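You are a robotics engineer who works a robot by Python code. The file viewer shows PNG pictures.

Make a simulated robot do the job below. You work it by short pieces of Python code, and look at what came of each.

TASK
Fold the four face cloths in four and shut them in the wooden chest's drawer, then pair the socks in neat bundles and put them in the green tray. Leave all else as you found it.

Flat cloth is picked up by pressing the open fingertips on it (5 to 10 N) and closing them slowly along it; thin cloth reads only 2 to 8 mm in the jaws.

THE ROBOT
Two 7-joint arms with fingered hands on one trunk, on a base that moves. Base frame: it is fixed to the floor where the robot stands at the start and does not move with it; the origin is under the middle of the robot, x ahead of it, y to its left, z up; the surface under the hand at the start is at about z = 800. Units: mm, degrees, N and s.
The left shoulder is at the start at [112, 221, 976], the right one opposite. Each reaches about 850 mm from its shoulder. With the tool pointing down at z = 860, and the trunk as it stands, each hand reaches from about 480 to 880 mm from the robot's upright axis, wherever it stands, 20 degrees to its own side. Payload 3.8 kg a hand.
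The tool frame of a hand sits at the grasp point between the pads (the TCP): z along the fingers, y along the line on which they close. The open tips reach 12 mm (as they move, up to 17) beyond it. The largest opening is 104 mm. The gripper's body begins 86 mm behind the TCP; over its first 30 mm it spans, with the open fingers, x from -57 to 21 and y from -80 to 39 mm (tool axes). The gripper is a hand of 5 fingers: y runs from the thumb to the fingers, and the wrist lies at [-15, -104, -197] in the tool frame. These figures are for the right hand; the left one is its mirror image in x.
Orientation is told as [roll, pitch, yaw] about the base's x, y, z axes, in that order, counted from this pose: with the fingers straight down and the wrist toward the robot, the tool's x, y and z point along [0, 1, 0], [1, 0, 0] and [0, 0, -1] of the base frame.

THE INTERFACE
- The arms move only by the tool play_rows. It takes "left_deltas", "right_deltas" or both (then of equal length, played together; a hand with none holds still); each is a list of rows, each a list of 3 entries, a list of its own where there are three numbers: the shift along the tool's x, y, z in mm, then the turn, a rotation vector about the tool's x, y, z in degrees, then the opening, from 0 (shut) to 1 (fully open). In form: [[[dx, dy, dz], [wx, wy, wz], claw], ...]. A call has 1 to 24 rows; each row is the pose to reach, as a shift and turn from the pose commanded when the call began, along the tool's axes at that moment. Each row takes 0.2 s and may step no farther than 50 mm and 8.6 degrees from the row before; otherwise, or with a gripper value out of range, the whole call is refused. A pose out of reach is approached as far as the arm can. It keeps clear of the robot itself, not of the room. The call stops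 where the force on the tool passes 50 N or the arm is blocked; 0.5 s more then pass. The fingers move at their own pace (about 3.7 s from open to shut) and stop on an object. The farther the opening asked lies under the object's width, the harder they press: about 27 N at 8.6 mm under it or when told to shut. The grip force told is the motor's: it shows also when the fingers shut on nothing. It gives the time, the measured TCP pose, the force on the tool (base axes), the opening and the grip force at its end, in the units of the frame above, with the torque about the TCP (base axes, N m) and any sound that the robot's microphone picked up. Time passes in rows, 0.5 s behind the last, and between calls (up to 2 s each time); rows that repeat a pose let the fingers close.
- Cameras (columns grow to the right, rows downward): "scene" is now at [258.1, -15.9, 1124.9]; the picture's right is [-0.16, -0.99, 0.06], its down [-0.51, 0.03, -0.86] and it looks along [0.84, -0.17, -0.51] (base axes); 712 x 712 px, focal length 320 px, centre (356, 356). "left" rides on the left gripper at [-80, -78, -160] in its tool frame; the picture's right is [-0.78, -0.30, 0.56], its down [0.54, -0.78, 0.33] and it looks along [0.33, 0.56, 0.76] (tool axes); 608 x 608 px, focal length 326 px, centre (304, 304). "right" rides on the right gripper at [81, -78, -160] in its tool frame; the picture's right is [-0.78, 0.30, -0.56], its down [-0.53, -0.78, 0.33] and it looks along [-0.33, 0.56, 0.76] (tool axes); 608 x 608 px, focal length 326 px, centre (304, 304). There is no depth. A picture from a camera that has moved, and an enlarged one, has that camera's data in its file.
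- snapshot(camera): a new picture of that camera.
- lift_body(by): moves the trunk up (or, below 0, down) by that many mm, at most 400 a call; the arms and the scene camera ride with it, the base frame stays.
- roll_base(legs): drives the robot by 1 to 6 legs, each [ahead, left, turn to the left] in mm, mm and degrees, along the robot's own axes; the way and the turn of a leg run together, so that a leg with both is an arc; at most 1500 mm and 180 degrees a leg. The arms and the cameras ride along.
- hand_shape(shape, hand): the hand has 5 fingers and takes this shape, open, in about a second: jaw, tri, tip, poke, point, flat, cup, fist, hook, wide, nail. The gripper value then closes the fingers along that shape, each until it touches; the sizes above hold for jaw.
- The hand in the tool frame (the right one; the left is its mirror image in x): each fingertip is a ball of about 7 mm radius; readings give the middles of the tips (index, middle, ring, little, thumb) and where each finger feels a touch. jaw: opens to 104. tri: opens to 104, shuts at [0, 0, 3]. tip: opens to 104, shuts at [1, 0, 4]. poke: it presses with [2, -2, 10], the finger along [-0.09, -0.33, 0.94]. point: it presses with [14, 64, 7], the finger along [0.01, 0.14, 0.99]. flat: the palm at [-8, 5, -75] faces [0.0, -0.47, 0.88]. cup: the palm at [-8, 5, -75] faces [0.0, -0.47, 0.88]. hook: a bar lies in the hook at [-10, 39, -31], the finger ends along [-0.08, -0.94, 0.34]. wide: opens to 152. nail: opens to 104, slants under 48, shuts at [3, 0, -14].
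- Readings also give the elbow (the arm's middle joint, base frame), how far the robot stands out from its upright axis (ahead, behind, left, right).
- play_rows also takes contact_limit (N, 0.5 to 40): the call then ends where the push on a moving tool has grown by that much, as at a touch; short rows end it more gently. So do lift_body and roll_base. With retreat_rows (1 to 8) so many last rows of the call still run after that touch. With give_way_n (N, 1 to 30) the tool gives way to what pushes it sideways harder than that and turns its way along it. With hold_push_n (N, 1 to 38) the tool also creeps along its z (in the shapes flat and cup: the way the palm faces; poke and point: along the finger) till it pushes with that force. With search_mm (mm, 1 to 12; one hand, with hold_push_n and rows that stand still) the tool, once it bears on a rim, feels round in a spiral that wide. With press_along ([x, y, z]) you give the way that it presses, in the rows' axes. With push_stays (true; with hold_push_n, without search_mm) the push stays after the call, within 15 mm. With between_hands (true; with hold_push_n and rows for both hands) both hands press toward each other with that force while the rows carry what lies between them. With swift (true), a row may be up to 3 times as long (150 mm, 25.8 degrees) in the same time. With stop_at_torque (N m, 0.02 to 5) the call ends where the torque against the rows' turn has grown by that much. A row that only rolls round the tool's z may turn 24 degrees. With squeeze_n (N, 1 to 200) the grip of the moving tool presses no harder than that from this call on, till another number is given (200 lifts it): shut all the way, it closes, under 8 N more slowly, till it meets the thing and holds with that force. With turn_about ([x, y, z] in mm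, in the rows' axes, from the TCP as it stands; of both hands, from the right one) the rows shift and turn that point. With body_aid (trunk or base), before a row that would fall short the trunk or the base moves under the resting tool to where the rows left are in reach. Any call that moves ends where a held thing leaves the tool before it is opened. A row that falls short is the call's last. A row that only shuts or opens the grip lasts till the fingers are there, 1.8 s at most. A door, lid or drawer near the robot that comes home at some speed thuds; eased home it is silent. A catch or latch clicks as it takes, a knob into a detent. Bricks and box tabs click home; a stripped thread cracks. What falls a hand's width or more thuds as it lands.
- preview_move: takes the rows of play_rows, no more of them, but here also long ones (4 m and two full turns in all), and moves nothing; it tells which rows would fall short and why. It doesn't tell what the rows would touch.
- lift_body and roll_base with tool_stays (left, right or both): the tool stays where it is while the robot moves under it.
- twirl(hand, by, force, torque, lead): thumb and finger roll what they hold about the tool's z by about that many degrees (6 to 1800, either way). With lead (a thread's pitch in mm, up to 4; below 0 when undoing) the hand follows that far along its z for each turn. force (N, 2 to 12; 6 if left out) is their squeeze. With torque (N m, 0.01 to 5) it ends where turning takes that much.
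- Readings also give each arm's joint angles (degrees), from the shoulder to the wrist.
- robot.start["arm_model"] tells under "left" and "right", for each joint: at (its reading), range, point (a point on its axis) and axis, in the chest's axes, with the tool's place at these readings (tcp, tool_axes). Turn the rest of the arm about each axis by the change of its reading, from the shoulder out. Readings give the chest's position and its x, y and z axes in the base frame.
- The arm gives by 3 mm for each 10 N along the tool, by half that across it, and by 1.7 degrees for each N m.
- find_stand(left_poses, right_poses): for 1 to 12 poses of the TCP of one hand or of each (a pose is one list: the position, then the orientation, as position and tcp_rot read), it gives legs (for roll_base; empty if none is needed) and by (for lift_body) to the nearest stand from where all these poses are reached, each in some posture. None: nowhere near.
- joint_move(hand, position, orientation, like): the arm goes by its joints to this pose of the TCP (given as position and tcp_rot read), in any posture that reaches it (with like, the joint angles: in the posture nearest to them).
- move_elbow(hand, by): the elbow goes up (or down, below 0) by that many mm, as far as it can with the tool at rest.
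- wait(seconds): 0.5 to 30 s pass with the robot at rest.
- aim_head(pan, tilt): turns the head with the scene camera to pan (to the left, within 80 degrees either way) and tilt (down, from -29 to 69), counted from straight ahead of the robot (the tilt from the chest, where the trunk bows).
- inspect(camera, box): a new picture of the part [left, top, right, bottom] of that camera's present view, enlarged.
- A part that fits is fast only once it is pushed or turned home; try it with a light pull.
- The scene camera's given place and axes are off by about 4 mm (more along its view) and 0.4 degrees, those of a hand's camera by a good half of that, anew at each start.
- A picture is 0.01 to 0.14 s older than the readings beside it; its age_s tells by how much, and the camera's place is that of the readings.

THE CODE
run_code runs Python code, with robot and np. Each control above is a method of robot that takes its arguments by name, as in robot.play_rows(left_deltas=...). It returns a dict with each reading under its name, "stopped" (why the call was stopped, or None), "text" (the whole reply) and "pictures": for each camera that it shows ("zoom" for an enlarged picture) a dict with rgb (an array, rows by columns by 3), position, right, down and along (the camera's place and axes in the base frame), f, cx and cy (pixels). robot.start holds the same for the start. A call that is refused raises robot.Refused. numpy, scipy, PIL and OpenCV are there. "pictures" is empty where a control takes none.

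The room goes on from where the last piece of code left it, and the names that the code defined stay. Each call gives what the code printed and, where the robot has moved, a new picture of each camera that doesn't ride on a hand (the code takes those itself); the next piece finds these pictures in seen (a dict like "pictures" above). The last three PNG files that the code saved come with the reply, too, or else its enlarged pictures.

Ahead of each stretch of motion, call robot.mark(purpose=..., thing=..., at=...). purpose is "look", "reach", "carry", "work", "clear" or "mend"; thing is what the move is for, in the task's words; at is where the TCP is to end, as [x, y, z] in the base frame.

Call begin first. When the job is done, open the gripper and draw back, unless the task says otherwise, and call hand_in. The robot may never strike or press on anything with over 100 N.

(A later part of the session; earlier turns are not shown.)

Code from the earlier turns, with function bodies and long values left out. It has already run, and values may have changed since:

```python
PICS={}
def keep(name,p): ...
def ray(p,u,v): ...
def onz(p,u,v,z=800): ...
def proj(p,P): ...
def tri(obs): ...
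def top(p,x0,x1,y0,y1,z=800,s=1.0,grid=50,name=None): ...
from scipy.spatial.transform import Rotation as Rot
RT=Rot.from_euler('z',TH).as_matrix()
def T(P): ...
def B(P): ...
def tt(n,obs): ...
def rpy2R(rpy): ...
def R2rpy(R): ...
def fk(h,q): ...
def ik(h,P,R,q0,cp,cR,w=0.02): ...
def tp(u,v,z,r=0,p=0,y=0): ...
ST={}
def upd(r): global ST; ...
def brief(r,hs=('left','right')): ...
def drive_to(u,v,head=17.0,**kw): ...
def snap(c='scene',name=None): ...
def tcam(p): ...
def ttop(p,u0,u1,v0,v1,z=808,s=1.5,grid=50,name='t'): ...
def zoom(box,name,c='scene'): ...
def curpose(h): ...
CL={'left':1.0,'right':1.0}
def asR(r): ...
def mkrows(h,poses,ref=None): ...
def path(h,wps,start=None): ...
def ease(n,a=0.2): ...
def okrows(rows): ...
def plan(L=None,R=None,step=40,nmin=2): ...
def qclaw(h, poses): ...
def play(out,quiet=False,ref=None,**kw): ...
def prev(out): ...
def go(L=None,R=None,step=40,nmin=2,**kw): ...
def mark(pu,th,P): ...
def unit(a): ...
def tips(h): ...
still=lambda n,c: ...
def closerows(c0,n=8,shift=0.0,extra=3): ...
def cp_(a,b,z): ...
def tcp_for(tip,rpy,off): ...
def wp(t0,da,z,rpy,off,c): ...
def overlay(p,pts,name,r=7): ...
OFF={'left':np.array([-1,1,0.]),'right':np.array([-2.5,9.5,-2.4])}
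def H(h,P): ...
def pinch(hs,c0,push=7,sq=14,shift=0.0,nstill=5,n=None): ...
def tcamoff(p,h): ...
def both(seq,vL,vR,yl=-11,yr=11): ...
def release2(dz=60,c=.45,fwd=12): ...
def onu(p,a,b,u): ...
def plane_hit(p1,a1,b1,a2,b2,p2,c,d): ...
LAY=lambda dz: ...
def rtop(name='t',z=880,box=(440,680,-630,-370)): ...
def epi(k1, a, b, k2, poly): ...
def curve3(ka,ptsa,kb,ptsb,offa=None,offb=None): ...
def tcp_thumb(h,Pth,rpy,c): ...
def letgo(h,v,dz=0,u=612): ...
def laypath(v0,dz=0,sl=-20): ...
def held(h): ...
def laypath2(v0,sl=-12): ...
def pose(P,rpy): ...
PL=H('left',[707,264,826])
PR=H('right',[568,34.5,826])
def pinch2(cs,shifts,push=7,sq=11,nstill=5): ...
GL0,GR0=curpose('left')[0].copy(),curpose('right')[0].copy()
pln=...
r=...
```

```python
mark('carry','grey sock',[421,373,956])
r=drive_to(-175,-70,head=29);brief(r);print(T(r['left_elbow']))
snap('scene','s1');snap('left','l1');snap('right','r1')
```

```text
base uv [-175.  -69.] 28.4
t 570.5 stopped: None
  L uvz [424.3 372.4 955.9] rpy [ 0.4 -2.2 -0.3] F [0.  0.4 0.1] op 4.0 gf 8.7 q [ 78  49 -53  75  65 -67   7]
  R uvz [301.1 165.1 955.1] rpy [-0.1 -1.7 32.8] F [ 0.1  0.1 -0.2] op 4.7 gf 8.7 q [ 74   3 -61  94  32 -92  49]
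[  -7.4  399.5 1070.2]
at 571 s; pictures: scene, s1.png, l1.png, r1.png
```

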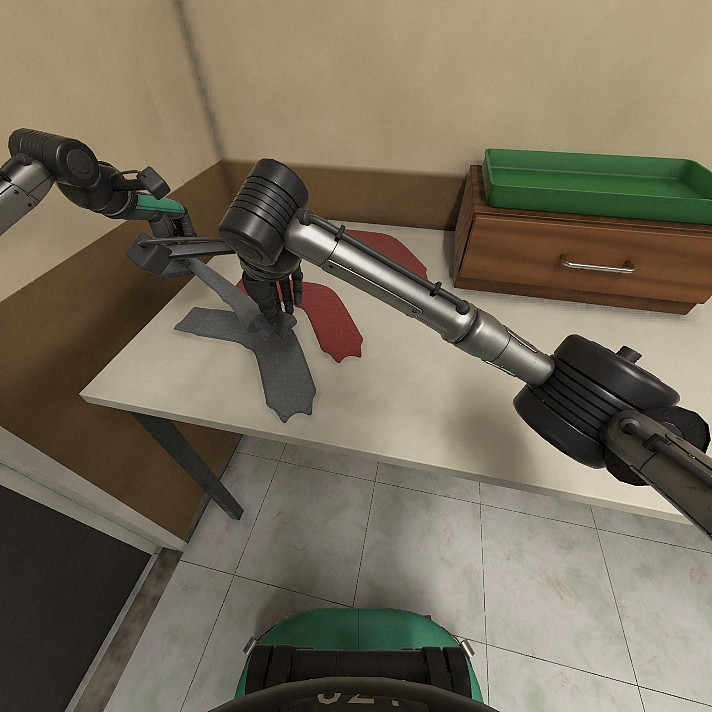

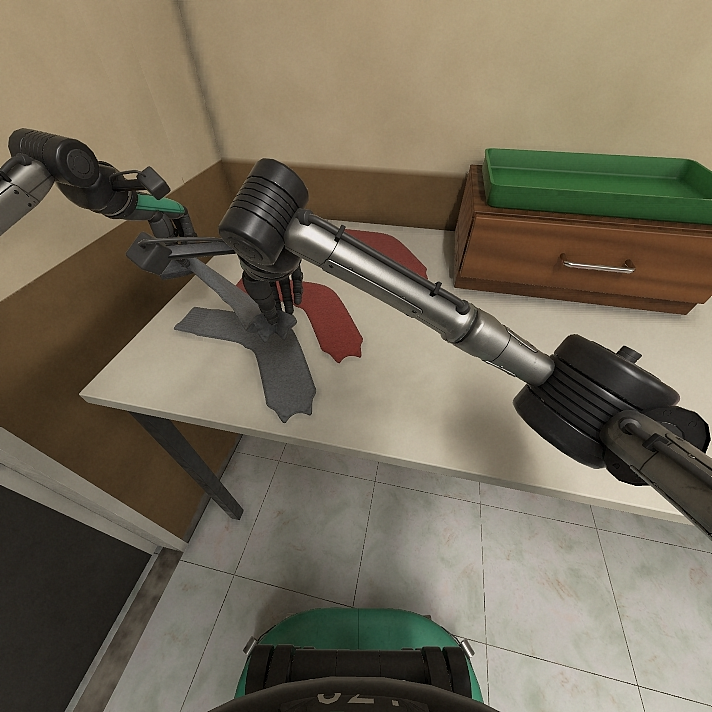

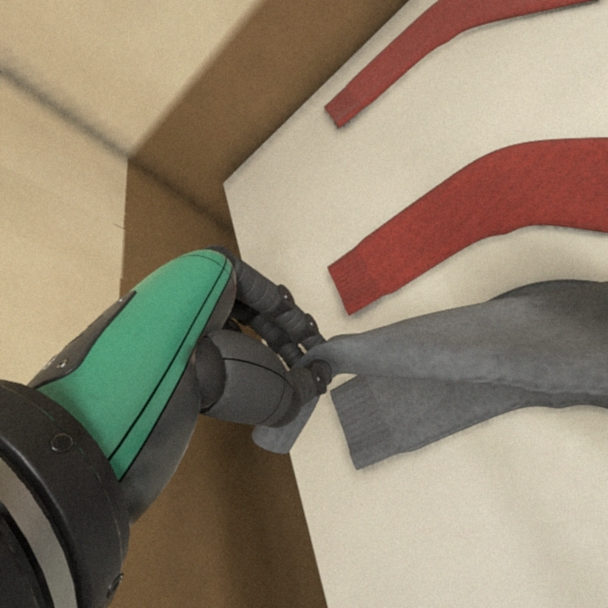

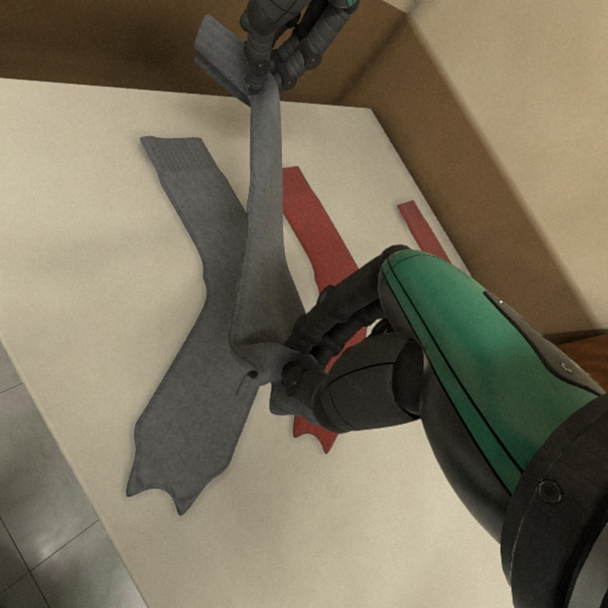

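```python
print('outer');curve3('l1',[(400,320),(450,310),(500,298),(560,282),(600,280)],'r1',[(280,100),(281,150),(282,200),(288,265),(303,310),(308,340)],'left','right')
print('inner');curve3('l1',[(400,378),(450,380),(520,387),(600,393)],'r1',[(252,100),(250,160),(248,220),(240,290),(230,345)],'left','right')
l=tcamoff(PICS['l1'],'left');rr=tcamoff(PICS['r1'],'right');s=PICS['s1']
print('cuff L',T(onz(l,357,470,807)).round(),T(onz(l,331,390,807)).round(),'scene',T(onz(s,174,328,807)).round(),T(onz(s,194,307,807)).round())
print('horns R',T(onz(rr,129,496,807)).round(),T(onz(rr,181,515,807)).round(),'scene',T(onz(s,285,423,807)).round(),T(onz(s,311,414,807)).round())
z=PICS['zs'];zoom([130,220,330,420],'z1')
```

```text
outer
(400, 320) [444.9 319.6 905.6] 0.0
(450, 310) [444.6 289.4 879.6] 0.0
(500, 298) [443.3 256.7 857.1] 0.1
(560, 282) [436.9 219.  844.7] 0.0
(600, 280) [420.3 206.6 859.9] 0.0
inner
(400, 378) [405.1 334.3 920. ] 0.1
(450, 380) [393.2 310.9 912.3] 0.0
(520, 387) [375.3 283.1 910.1] 0.0
(600, 393) [360.4 255.2 898.1] 0.0
cuff L [387. 436. 807.] [467. 433. 807.] scene [390. 441. 807.] [463. 437. 807.]
horns R [217. 128. 807.] [240.  91. 807.] scene [221. 132. 807.] [246.  96. 807.]
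at 571 s; pictures: z1.png
```

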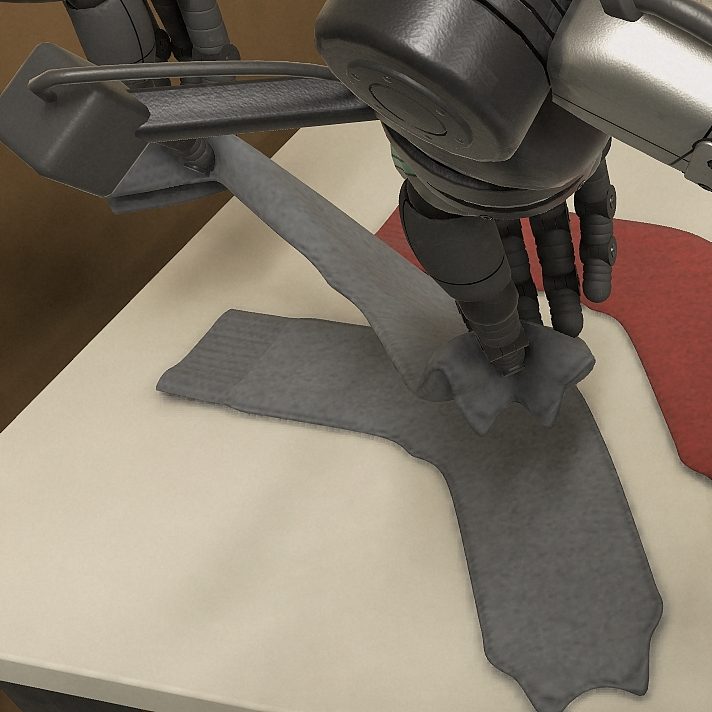

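```python
TL=GL0+[-284.5,111,0];TR=GR0+[-285,110.5,0];o=np.array([.88,-.48,0])
def at(Tp,k,z): P=Tp+k*o;P[2]=z;return P
seq=[(15,925),(14,900),(8,865),(2,842),(0,832)]
mark('carry','grey sock',at(TL,0,832))
pln=plan(L=[(at(TL,k,z),[0,-3,0],0) for k,z in seq],R=[(at(TR,k,z-1),[0,-2,33],0) for k,z in seq],step=18)
r=prev(pln)
if 'every row' in r['text']:
    r=play(pln);print(T(r['left_elbow']))
    snap('left','l1');snap('right','r1');z=zoom([140,250,340,450],'z1')
```

```text
preview: every row is in reach
left fingertips at the last pose, as now bent (base frame): [[306.0, 478.0, 829.0], [300.0, 494.0, 829.0], [291.0, 508.0, 833.0], [287.0, 523.0, 845.0], [289.0, 479.0, 830.0]]
right fingertips at the last pose, as now bent (base frame): [[239.0, 257.0, 828.0], [250.0, 245.0, 829.0], [261.0, 231.0, 832.0], [272.0, 223.0, 845.0], [233.0, 243.0, 830.0]]
t 573.4 stopped: None
  L uvz [422.2 374.4 832.3] rpy [ 0.  -3.2 -0.1] F [0.2 0.4 0.4] op 4.0 gf 8.9 q [ 65  48 -54  72  62 -52   7]
  R uvz [298.5 165.7 831.5] rpy [-0.2 -2.2 33.1] F [0.  0.1 0.4] op 4.7 gf 8.7 q [ 63   6 -70  91  23 -79  52]
   > left joints allow a turn about the tool's z of: [50.0, -110.0]
   > right joints allow a turn about the tool's z of: [80.0, -110.0]
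[ -22.   393.5 1025. ]
at 574 s; pictures: scene, l1.png, r1.png, z1.png
```

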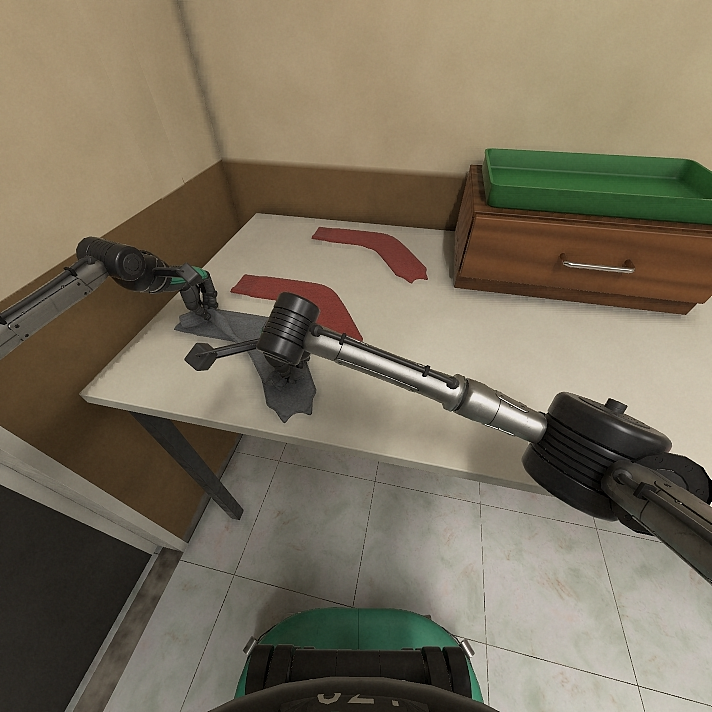

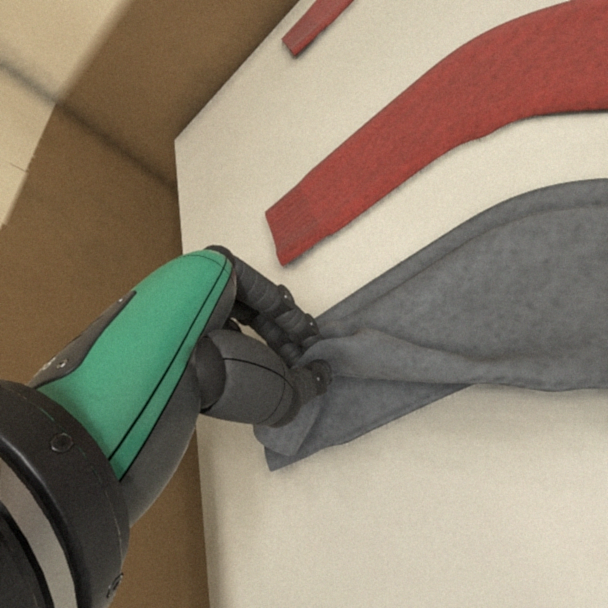

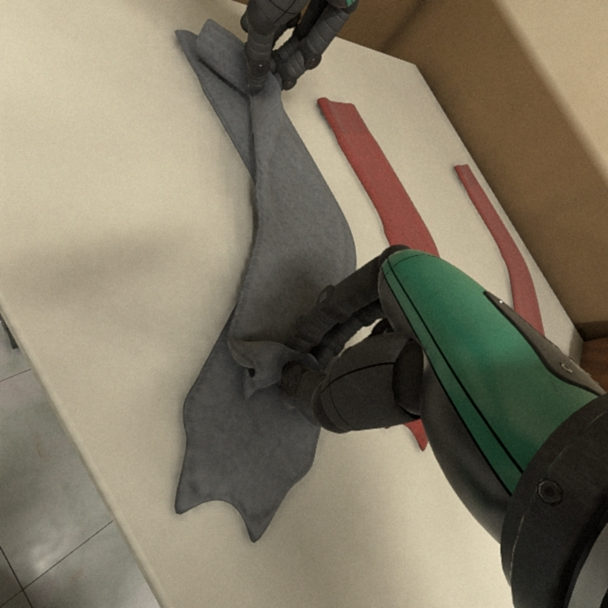

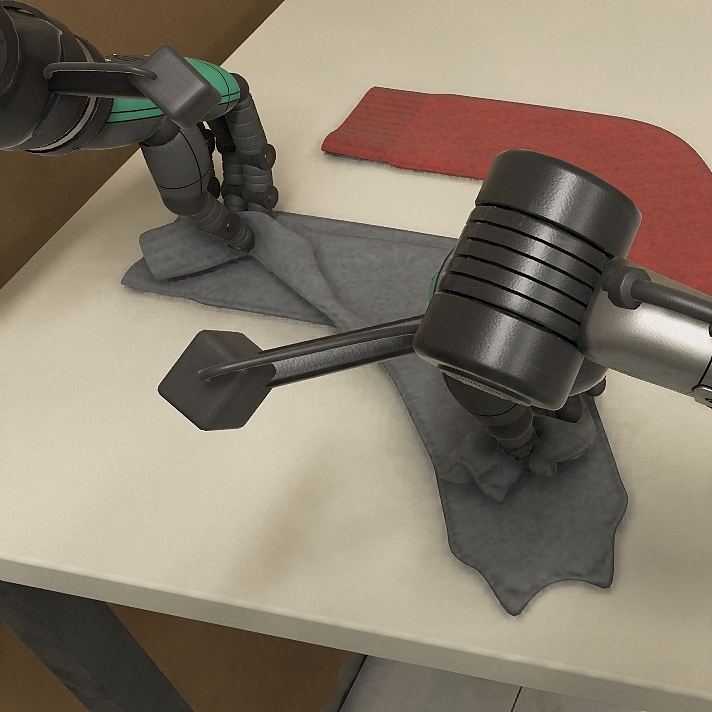

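```python
def relsock():
    PL,RL=curpose('left');PR,RR=curpose('right');y=RR[:,1].copy();y[2]=0
    out={'left':[],'right':[]}
    for c,dz in [(.13,0),(.2,0),(.27,0),(.34,0),(.41,0),(.48,1),(.55,4),(.6,14),(.6,32),(.6,55),(.6,68)]:
        out['left'].append((PL+[0,0,dz],RL,c));out['right'].append((PR-y*min(c,.5)*46+[0,0,dz],RR,c))
    return play(out)
mark('clear','grey sock',curpose('left')[0]+[0,0,68])
r=relsock()
snap('left','l1');snap('right','r1');z=zoom([140,250,340,450],'z1')
```

```text
t 576.4 stopped: None
  L uvz [422.6 374.5 900.5] rpy [ 0.  -3.1  0. ] F [0.1 0.4 0.3] op 62.3 gf 0.0 q [ 71  50 -53  76  64 -60   8]
  R uvz [279.9 153.  899.3] rpy [-0.2 -2.1 33.2] F [0.3 0.2 0.1] op 62.3 gf 0.1 q [ 66   7 -65 100  26 -89  51]
   > left joints allow a turn about the tool's z of: [50.0, -110.0]
   > right joints allow a turn about the tool's z of: [90.0, -140.0]
at 576 s; pictures: scene, l1.png, r1.png, z1.png
```

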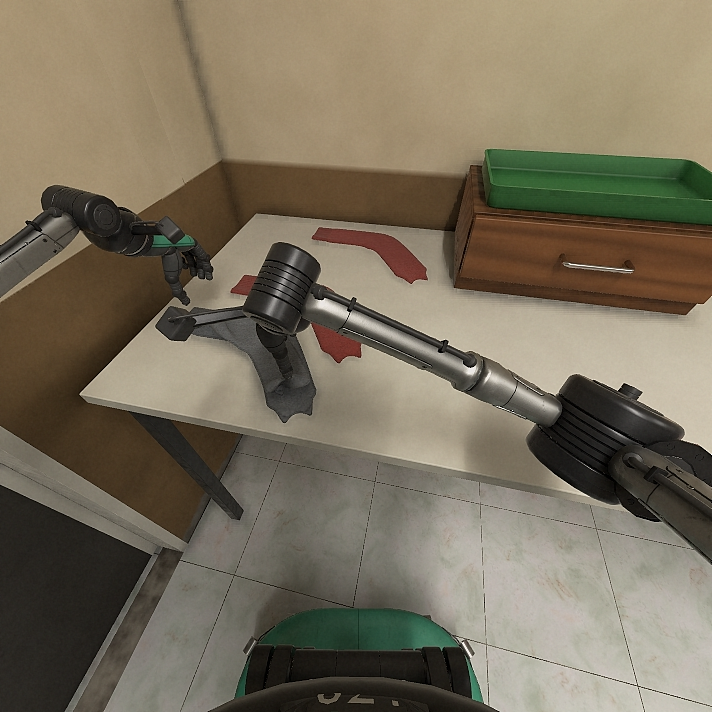

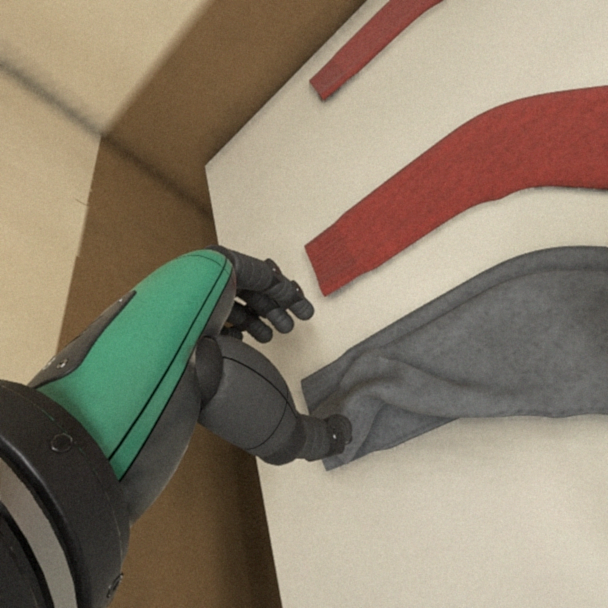

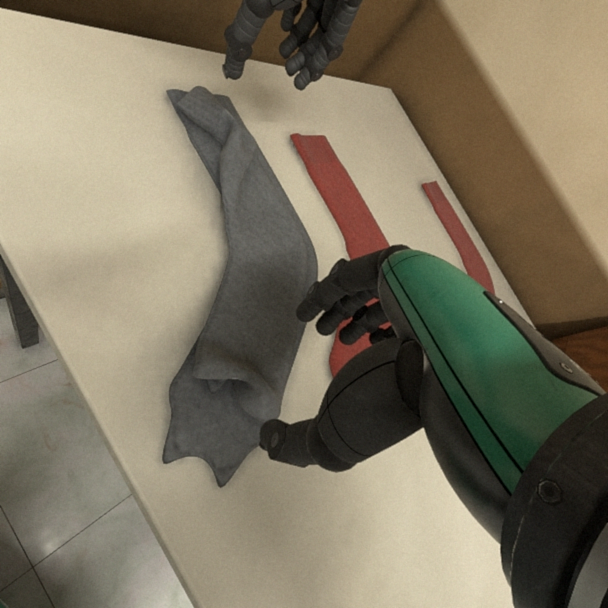

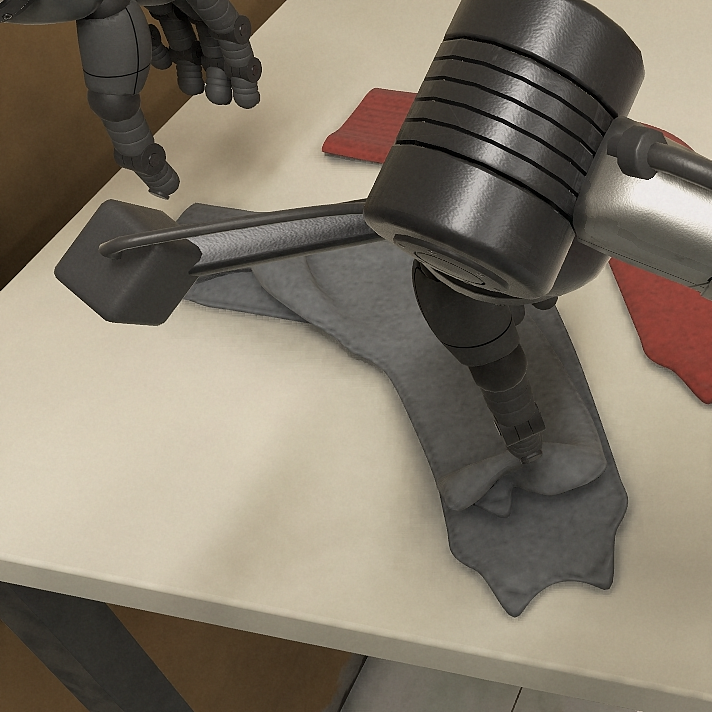

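```python
mark('reach','grey socks',[350,160,899])
r=drive_to(-105,-62,head=28.4);brief(r)
snap('left','l1');snap('right','r1')
ttop(tcamoff(PICS['l1'],'left'),200,520,60,460,z=809,s=2,grid=20,name='t1')
ttop(tcamoff(PICS['r1'],'right'),200,520,60,460,z=809,s=2,grid=20,name='t2')
```

```text
base uv [-106.8  -58.4] 28.6
t 578.1 stopped: None
  L uvz [492.7 381.4 899.7] rpy [ 0.  -3.1  0. ] F [0.  0.4 0.4] op 62.3 gf 0.0 q [ 71  50 -53  76  64 -60   8]
  R uvz [349.4 160.1 898.6] rpy [-0.2 -2.1 33.2] F [0.2 0.  0.1] op 62.3 gf 0.0 q [ 66   7 -65 100  26 -89  51]
at 578 s; pictures: scene, r1.png, t1.png, t2.png
```

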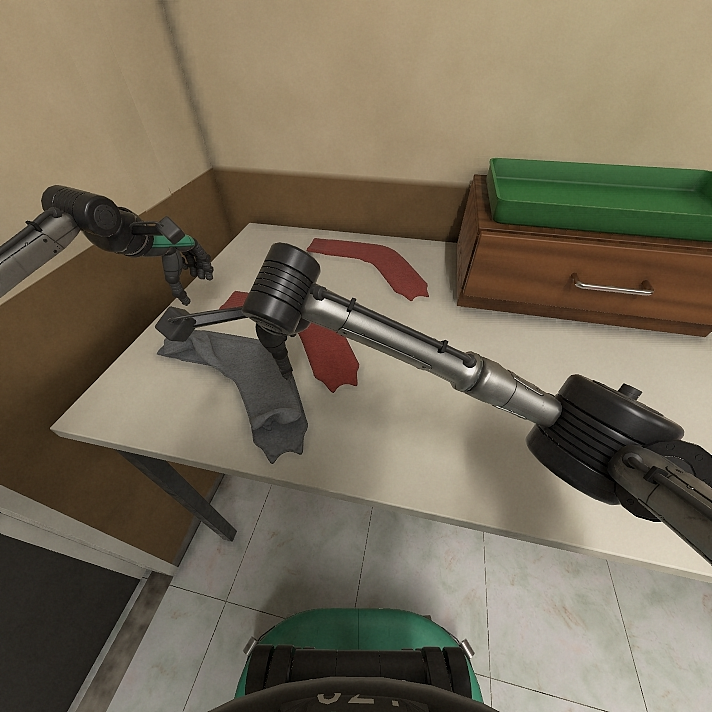

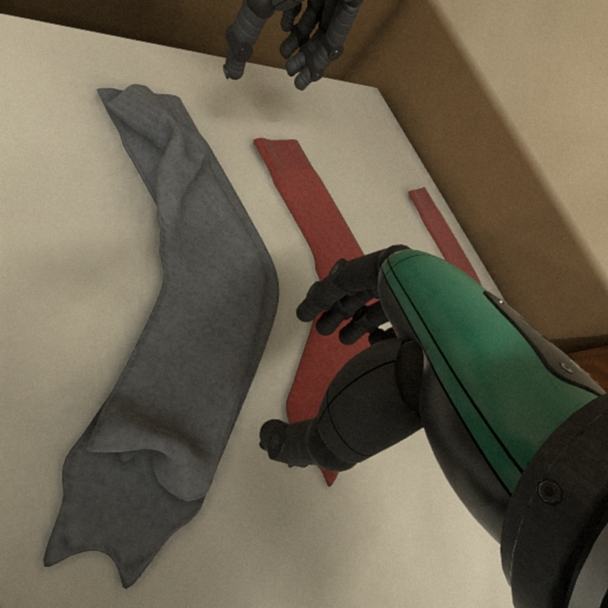

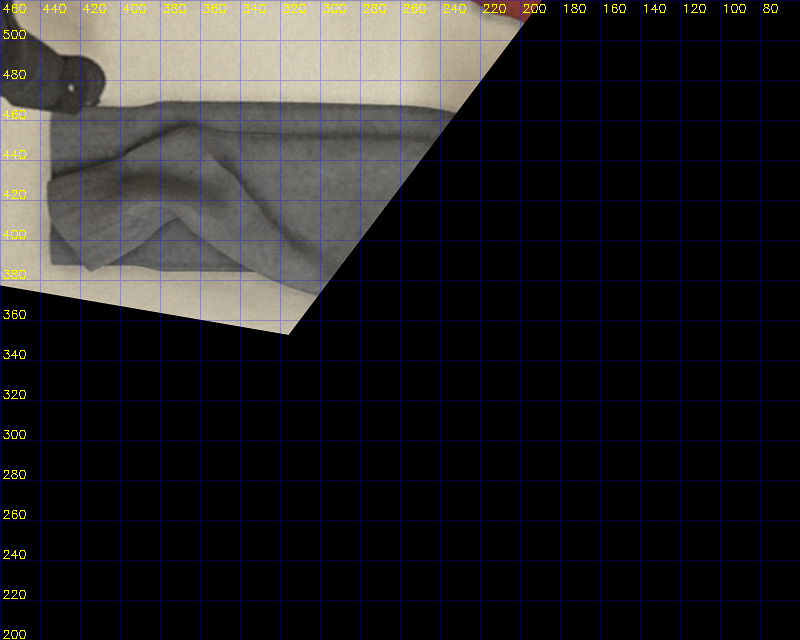

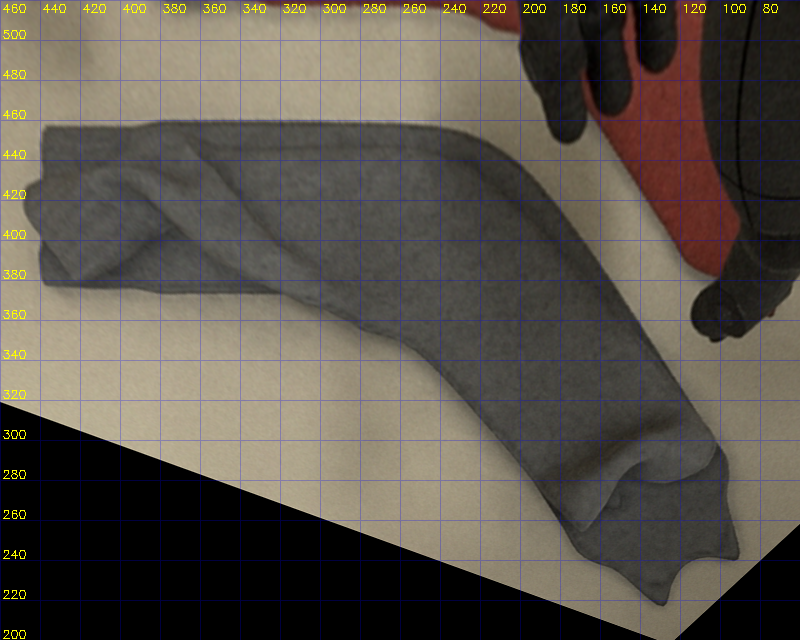

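```python
Pp=H('right',[400,233,828]);mark('reach','grey socks',Pp)
pln=plan(R=[(Pp+[-8,-12,45],[0,-2,55],.55),(Pp+[0,0,12],[0,-2,61],.55),(Pp,[0,-2,61],.55)],step=32)
r=prev(pln)
if 'every row' in r['text']:
    play(pln)
    r=pinch2({'right':.55},{},push=8,sq=11)
    snap('left','l1');snap('right','r1')
```

```text
preview: every row is in reach
right fingertips at the last pose, as now bent (base frame): [[311.0, 386.0, 824.0], [327.0, 383.0, 824.0], [344.0, 380.0, 828.0], [358.0, 379.0, 840.0], [301.0, 310.0, 822.0]]
t 579.9 stopped: None
  R uvz [396.9 241.6 826.2] rpy [-0.1 -1.9 61. ] F [0.  0.1 0.1] op 57.4 gf 0.1 q [ 76  -2 -76  65  51 -55  18]
   > right joints allow a turn about the tool's z of: [70.0, -50.0]
t 584.6 stopped: None
  R uvz [397.2 244.  816. ] rpy [-0.1 -2.4 61.1] F [0.6 1.1 8.6] op 15.8 gf 11.2 q [ 75  -3 -77  64  51 -53  18]
   > left_mean force: [-0.05, 0.46, 0.2]
   > right_mean force: [0.31, 0.4, 6.45]
   > right joints allow a turn about the tool's z of: [70.0, -40.0]
   right [[6.0, 11.5, 3.2], [-10.8, 14.0, 3.0], [-28.5, 9.4, 0.9], [-42.6, 11.9, -12.5], [0.5, -7.9, 0.1]]
at 585 s; pictures: scene, l1.png, r1.png
```

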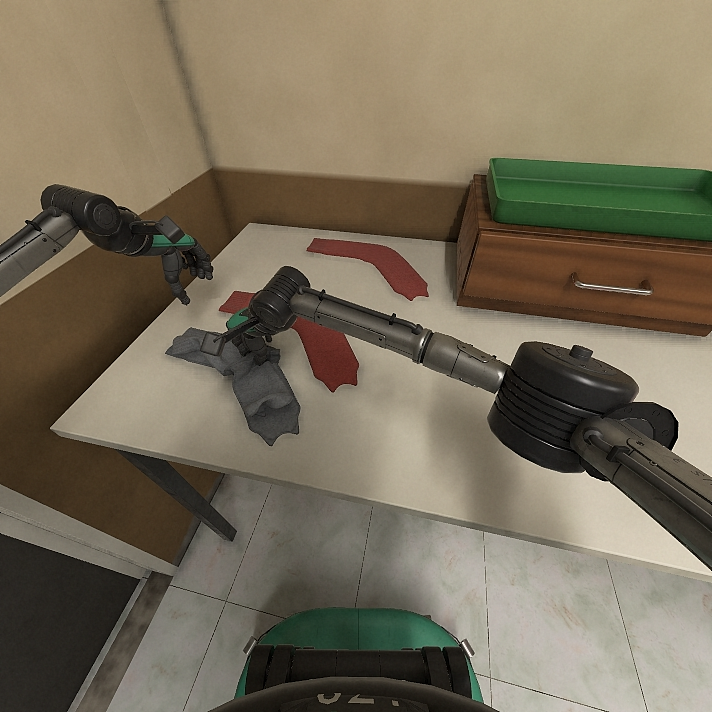

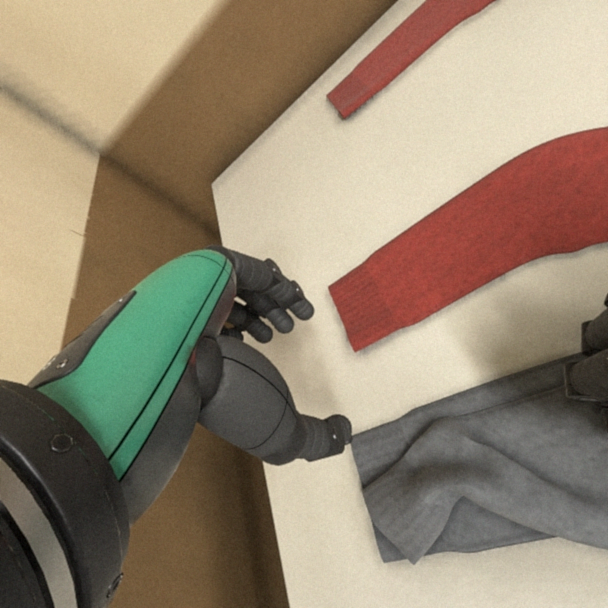

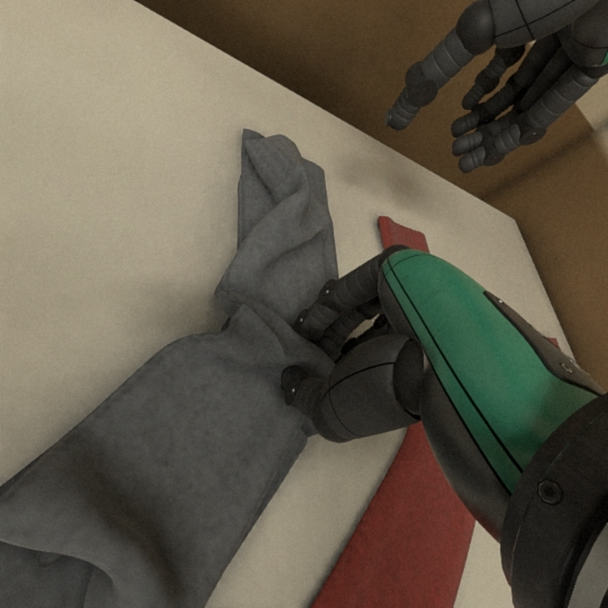

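```python
Pe=H('right',[425,70,1085]);mark('carry','grey socks',Pe)
pln=plan(R=[(H('right',[396,234,870]),[0,-2,61],0),(H('right',[385,210,960]),[-10,-2,65],0),(H('right',[392,165,1040]),[-20,-2,75],0),(Pe,[-28,-2,88],0)],step=30)
r=prev(pln)
if 'every row' in r['text']:
    r=play(pln,squeeze_n=10);print(held('right'),T(r['right_elbow']))
    snap('left','l1');snap('right','r1');snap('scene','s1')
```

```text
preview: every row is in reach
right fingertips at the last pose, as now bent (base frame): [[374.0, 211.0, 1074.0], [388.0, 216.0, 1082.0], [403.0, 216.0, 1091.0], [410.0, 219.0, 1110.0], [382.0, 192.0, 1078.0]]
t 587.9 stopped: None
  R uvz [ 423.7   79.6 1078.1] rpy [-27.9  -1.7  88.1] F [ 0.2 -0.2 -0.4] op 14.3 gf 9.5 q [ 95  28 -64 101  70 -72 -14]
   > right joints allow a turn about the tool's z of: [180.0, -150.0]
19.05 [ 280.9 -322.3 1123.2]
at 589 s; pictures: scene, l1.png, r1.png, s1.png
```

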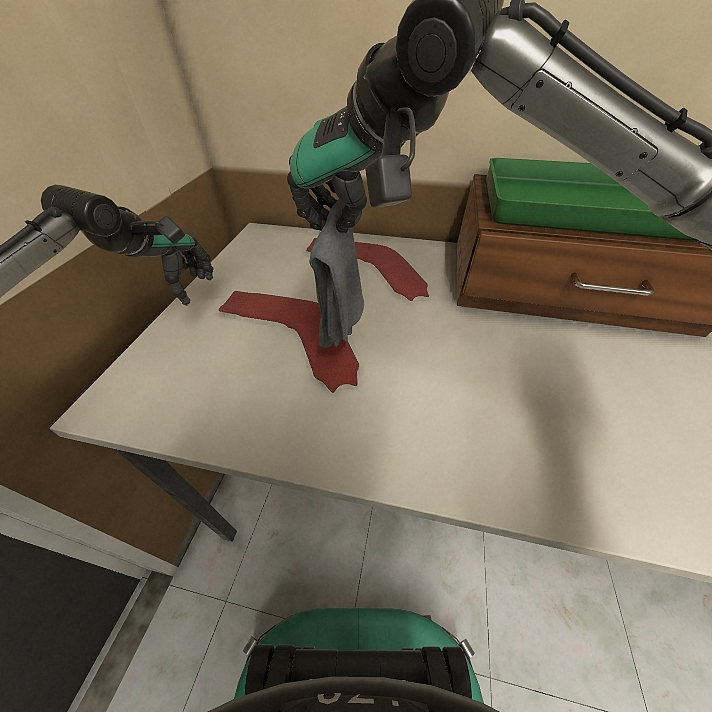

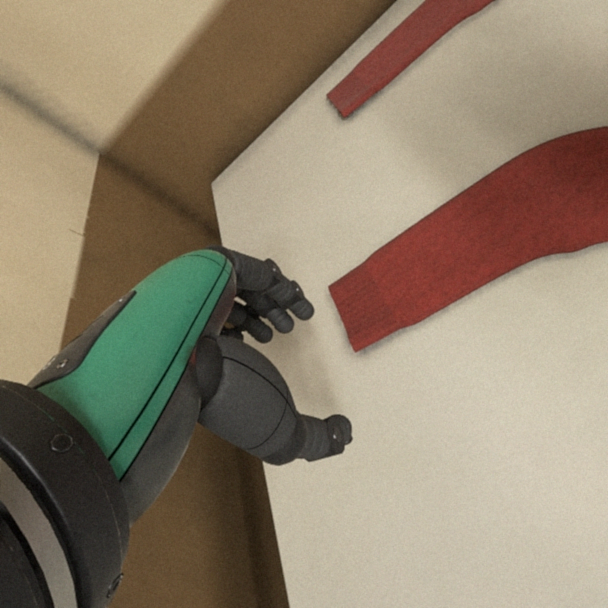

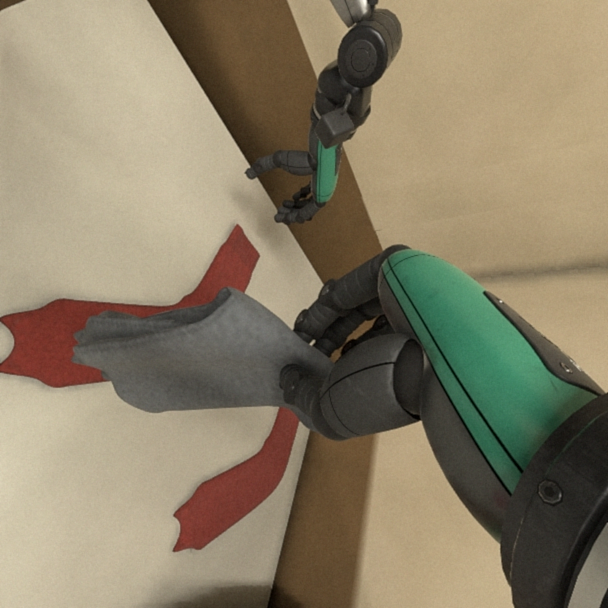

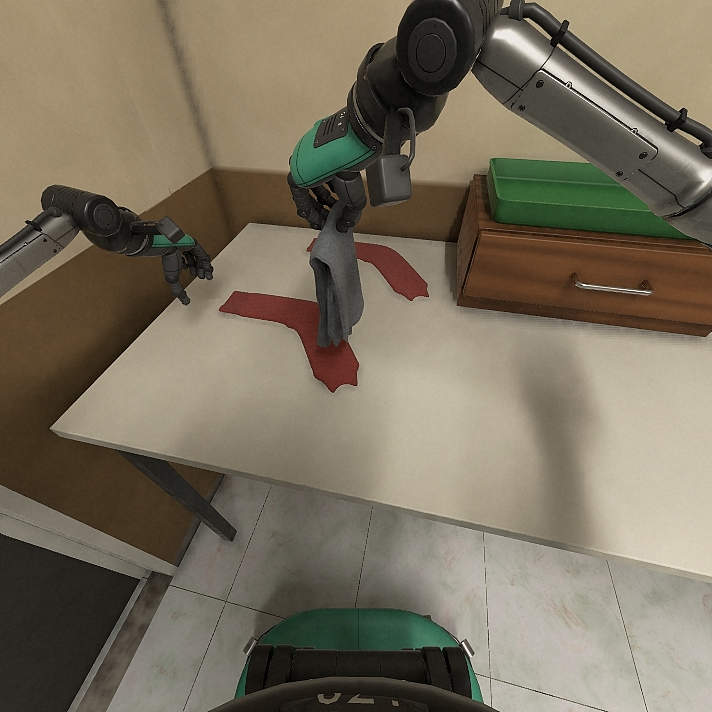

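```python
zoom([255,195,415,355],'z1');zoom([50,220,330,500],'rz','right')
PICS['rzo']=tcamoff(PICS['rz'],'right')
```

```text
at 590 s; pictures: z1.png, rz.png
```

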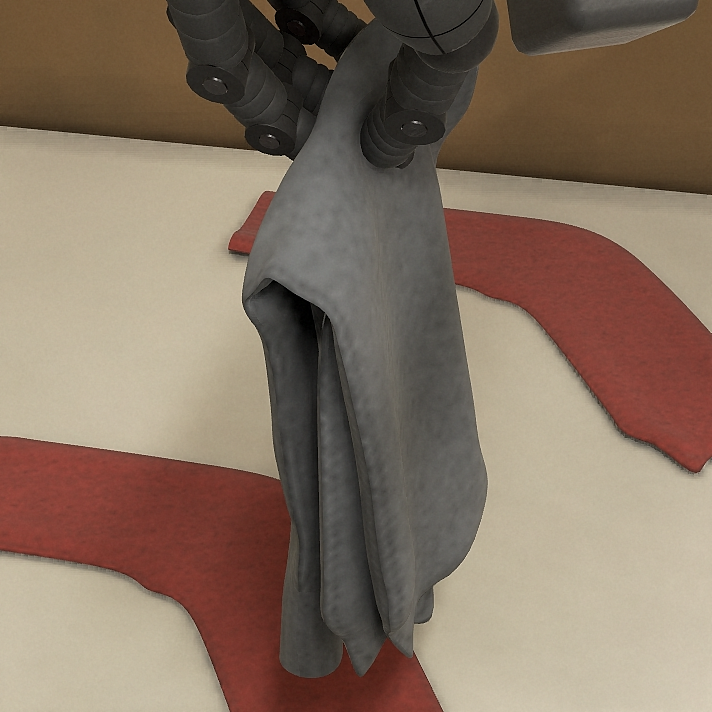

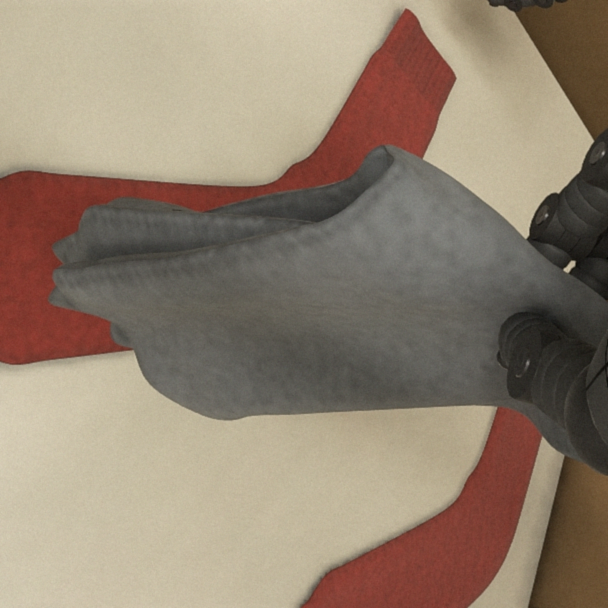

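```python
for n,a,b in [('outer horn',(410,655),(50,303)),('inner horn',(362,675),(52,250)),('far horn',(428,620),(120,343)),('inner heel',(245,300),(384,146)),('shoulder',(486,490),(228,418))]:
    tt(n,[('z1',*a),('rzo',*b)])
print(curpose('right')[0]-OFF['right'])
# tray
s=PICS['s1']
for n,a,b,z in [('rim FL',490,158,1036),('rim NL',488,189,1036),('base NL',497,221,992)]: print(n,T(onz(s,a,b,z)))
q=robot.find_stand(right_poses=[pose(H('right',P),rp_) for P,rp_ in [([745,-160,1235],[-28,-2,90]),([745,-400,1175],[-28,-2,90]),([745,-520,1085],[-28,0,90]),([745,-455,1030],[-20,15,90])]]);print(q['text'])
```

```text
outer horn [390.5  53.1 911. ] [2.6 2.6]
inner horn [382.9  69.2 905.2] [2.2 2.2]
far horn [429.7  55.9 891.2] [2.2 2.2]
inner heel [ 380.2   96.2 1050. ] [1.5 1.5]
shoulder [463.2  41.6 929.7] [1.2 1.2]
[ 426.2   70.1 1080.5]
rim FL [ 907.  -158.9 1036. ]
rim NL [ 715.8 -141.5 1036. ]
base NL [ 684.8 -168.6  992. ]
legs: [[75.0, -300.0, 0.0], [0.0, 0.0, 60.0]]
by: 0.0
at 590 s; pictures: scene
```

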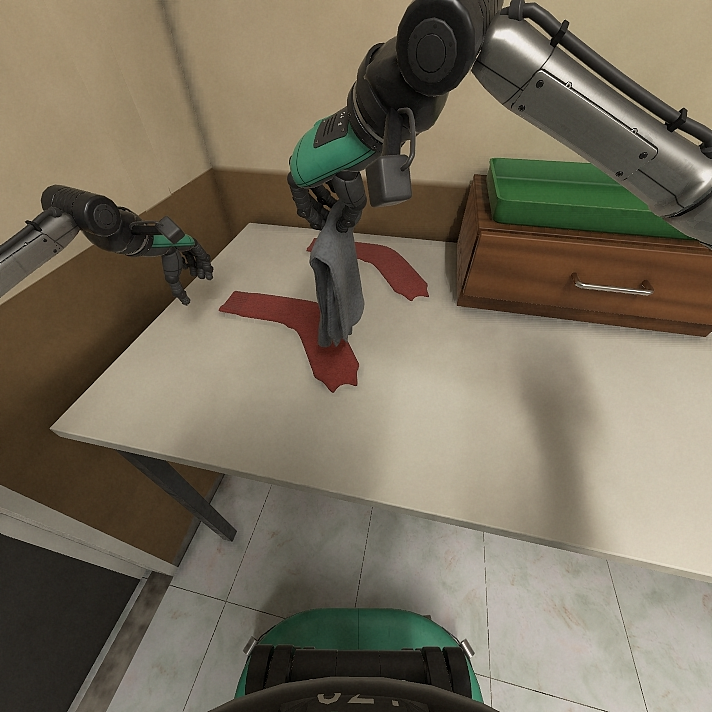

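```python
PICS['st']=robot.start['pictures']['scene']
tt('NL',[('s0',209,161),('s1',488,189)]);tt('FL',[('s0',237,135),('s1',490,158),('st',231,215)]);tt('NR',[('s0',402,163),('st',497,234)]);tt('FR',[('s0',396,134),('st',419,214)])
zoom([470,140,712,260],'z1')
def chest_at(u,v,hd,dz=0):
    x,y,h0=ST['robot x, y, heading'];cp=np.array(ST['chest position']);cR=np.array(ST['chest axes']).T
    Rz=Rot.from_euler('z',hd-h0,degrees=True).as_matrix()
    return B([u,v,0])+Rz@(cp-[x,y,0])+[0,0,dz],Rz@cR
def chk(h,poses,u,v,hd,dz=0,q0=None):
    cp,cR=chest_at(u,v,hd,dz);q=np.array(ST[h+'_joint angles'] if q0 is None else q0,float);o=[]
    for P,rp_ in poses:
        q,e=ik(h,B(H(h,P)),RT@asR(rp_),q,cp,cR);pts=T(cp+fk(h,q)[2]@cR.T)
        print('  ',np.round(P),'err %.1f'%e,'q',q.round().astype(int),'elbow',pts[3].round(),'d %.0f'%np.linalg.norm(pts[5]-pts[1]))
PS=[([750,-160,1235],[-30,-2,90]),([750,-400,1175],[-30,-2,90]),([750,-520,1085],[-30,0,90]),([750,-455,1030],[-25,15,90])]
for st in [(-25,-260,28.4,0),(-25,-260,37,0),(-25,-260,37,80),(-40,-300,47,60)]:
    print(st);chk('right',PS,*st)
```

```text
NL [ 739.  -145.2 1023.5] [4.4 4.4]
FL [ 929.2 -166.5 1030. ] [0.6 4.2 4.4]
NR [ 682.4 -600.9 1031.6] [0.7 0.7]
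FR [ 937.2 -609.1 1030.8] [0.9 0.9]
(-25, -260, 28.4, 0)
   [ 750 -160 1235] err 36.9 q [120  -3 -62  11  91 -64 -74] elbow [ 328. -378. 1246.] d 623
   [ 750 -400 1175] err 2.7 q [117  19 -59  11  94 -83 -93] elbow [ 349. -484. 1232.] d 623
   [ 750 -520 1085] err 1.4 q [ 111   27  -58    4   96  -85 -109] elbow [ 353. -523. 1203.] d 622
   [ 750 -455 1030] err 0.0 q [102  29 -66  31  88 -81 -89] elbow [ 359. -533. 1156.] d 613
(-25, -260, 37, 0)
   [ 750 -160 1235] err 17.4 q [121   6 -59  11  86 -72 -73] elbow [ 356. -365. 1254.] d 623
   [ 750 -400 1175] err 13.0 q [121  25 -57   4  90 -89 -96] elbow [ 373. -461. 1248.] d 622
   [ 750 -520 1085] err 16.0 q [ 113   37  -56    4   92  -91 -110] elbow [ 380. -518. 1207.] d 622
   [ 750 -455 1030] err 0.0 q [ 97  49 -62  51  87 -82 -81] elbow [ 372. -572. 1135.] d 585
(-25, -260, 37, 80)
   [ 750 -160 1235] err 0.2 q [112  10 -55  20  81 -71 -71] elbow [ 377. -379. 1290.] d 621
   [ 750 -400 1175] err 0.0 q [ 93  49 -48  56  91 -78 -77] elbow [ 372. -572. 1207.] d 576
   [ 750 -520 1085] err 0.0 q [ 81  59 -45  52  99 -76 -94] elbow [ 343. -619. 1178.] d 583
   [ 750 -455 1030] err 0.0 q [ 83  51 -54  56  84 -76 -82] elbow [ 365. -581. 1171.] d 576
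(-40, -300, 47, 60)
   [ 750 -160 1235] err 0.1 q [113  20 -56  25  79 -73 -66] elbow [ 394. -396. 1271.] d 618
   [ 750 -400 1175] err 0.0 q [ 95  60 -50  61  93 -78 -72] elbow [ 385. -594. 1196.] d 565
   [ 750 -520 1085] err 0.0 q [ 81  74 -50  60 106 -73 -88] elbow [ 346. -654. 1176.] d 566
   [ 750 -455 1030] err 0.0 q [ 84  64 -58  63  88 -74 -76] elbow [ 375. -610. 1166.] d 560
at 590 s; pictures: z1.png
```

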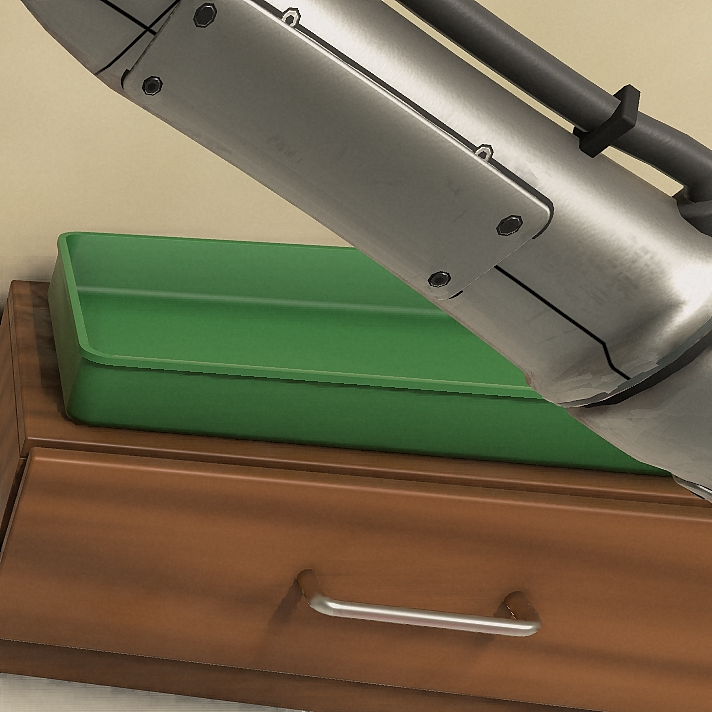

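```python
mark('carry','grey socks',[426,-10,1150])
r=upd(robot.lift_body(by=70))
r=drive_to(-40,-300,head=47);brief(r)
r=upd(robot.aim_head(pan=-28,tilt=30));print(ST['chest position'],ST['stands out'])
snap('scene','s1');snap('right','r1')
```

```text
base uv [ -39.7 -302.3] 46.7
t 593.2 stopped: None
  L uvz [389.2 305.9 969.2] rpy [-0.1 -3.  18.2] F [ 0.1  0.5 -0.1] op 62.3 gf 0.2 q [ 59  37 -32  68  51 -67  -2]
  R uvz [ 418.4   -1.5 1148. ] rpy [-27.8  -1.7 106.3] F [ 0.1  0.3 -0.3] op 14.3 gf 9.5 q [ 80  20 -51  96  62 -80 -22]
[47.4, -305.6, 1207.9] [740.0, 370.0, 460.0, 380.0]
at 596 s; pictures: scene, s1.png, r1.png
```

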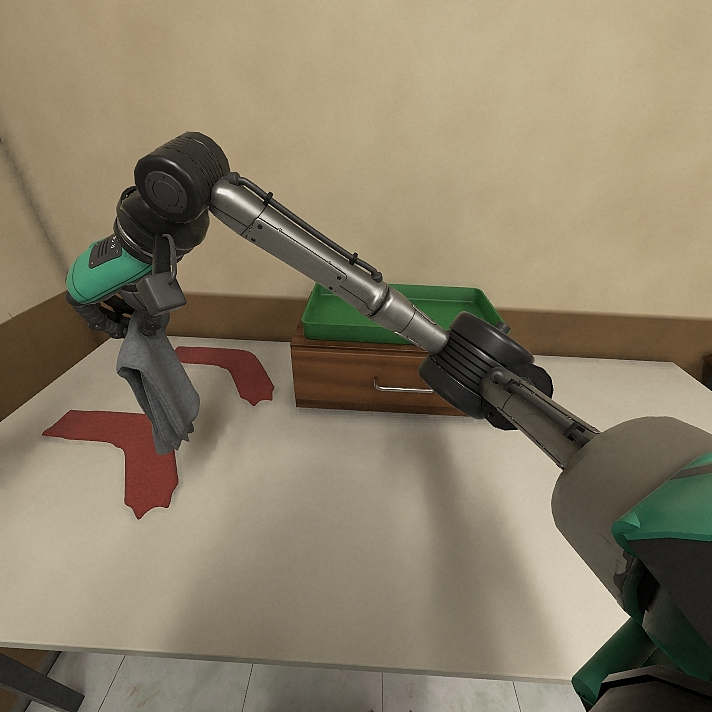

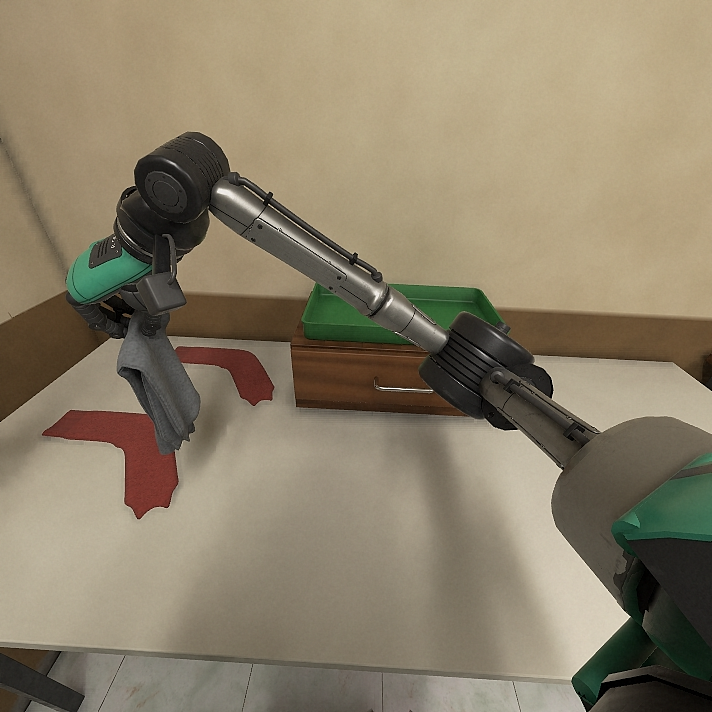

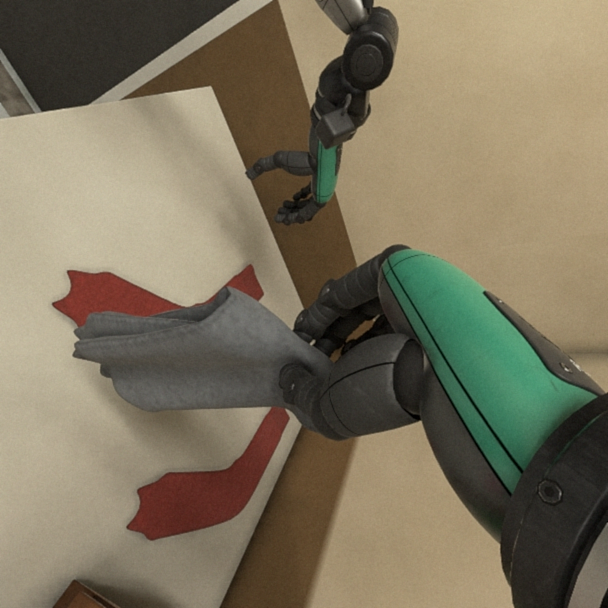

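```python
keep('zt0',PICS['z1']);zoom([280,265,400,385],'zt1')
```

```text
at 596 s; pictures: zt0.png, zt1.png
```

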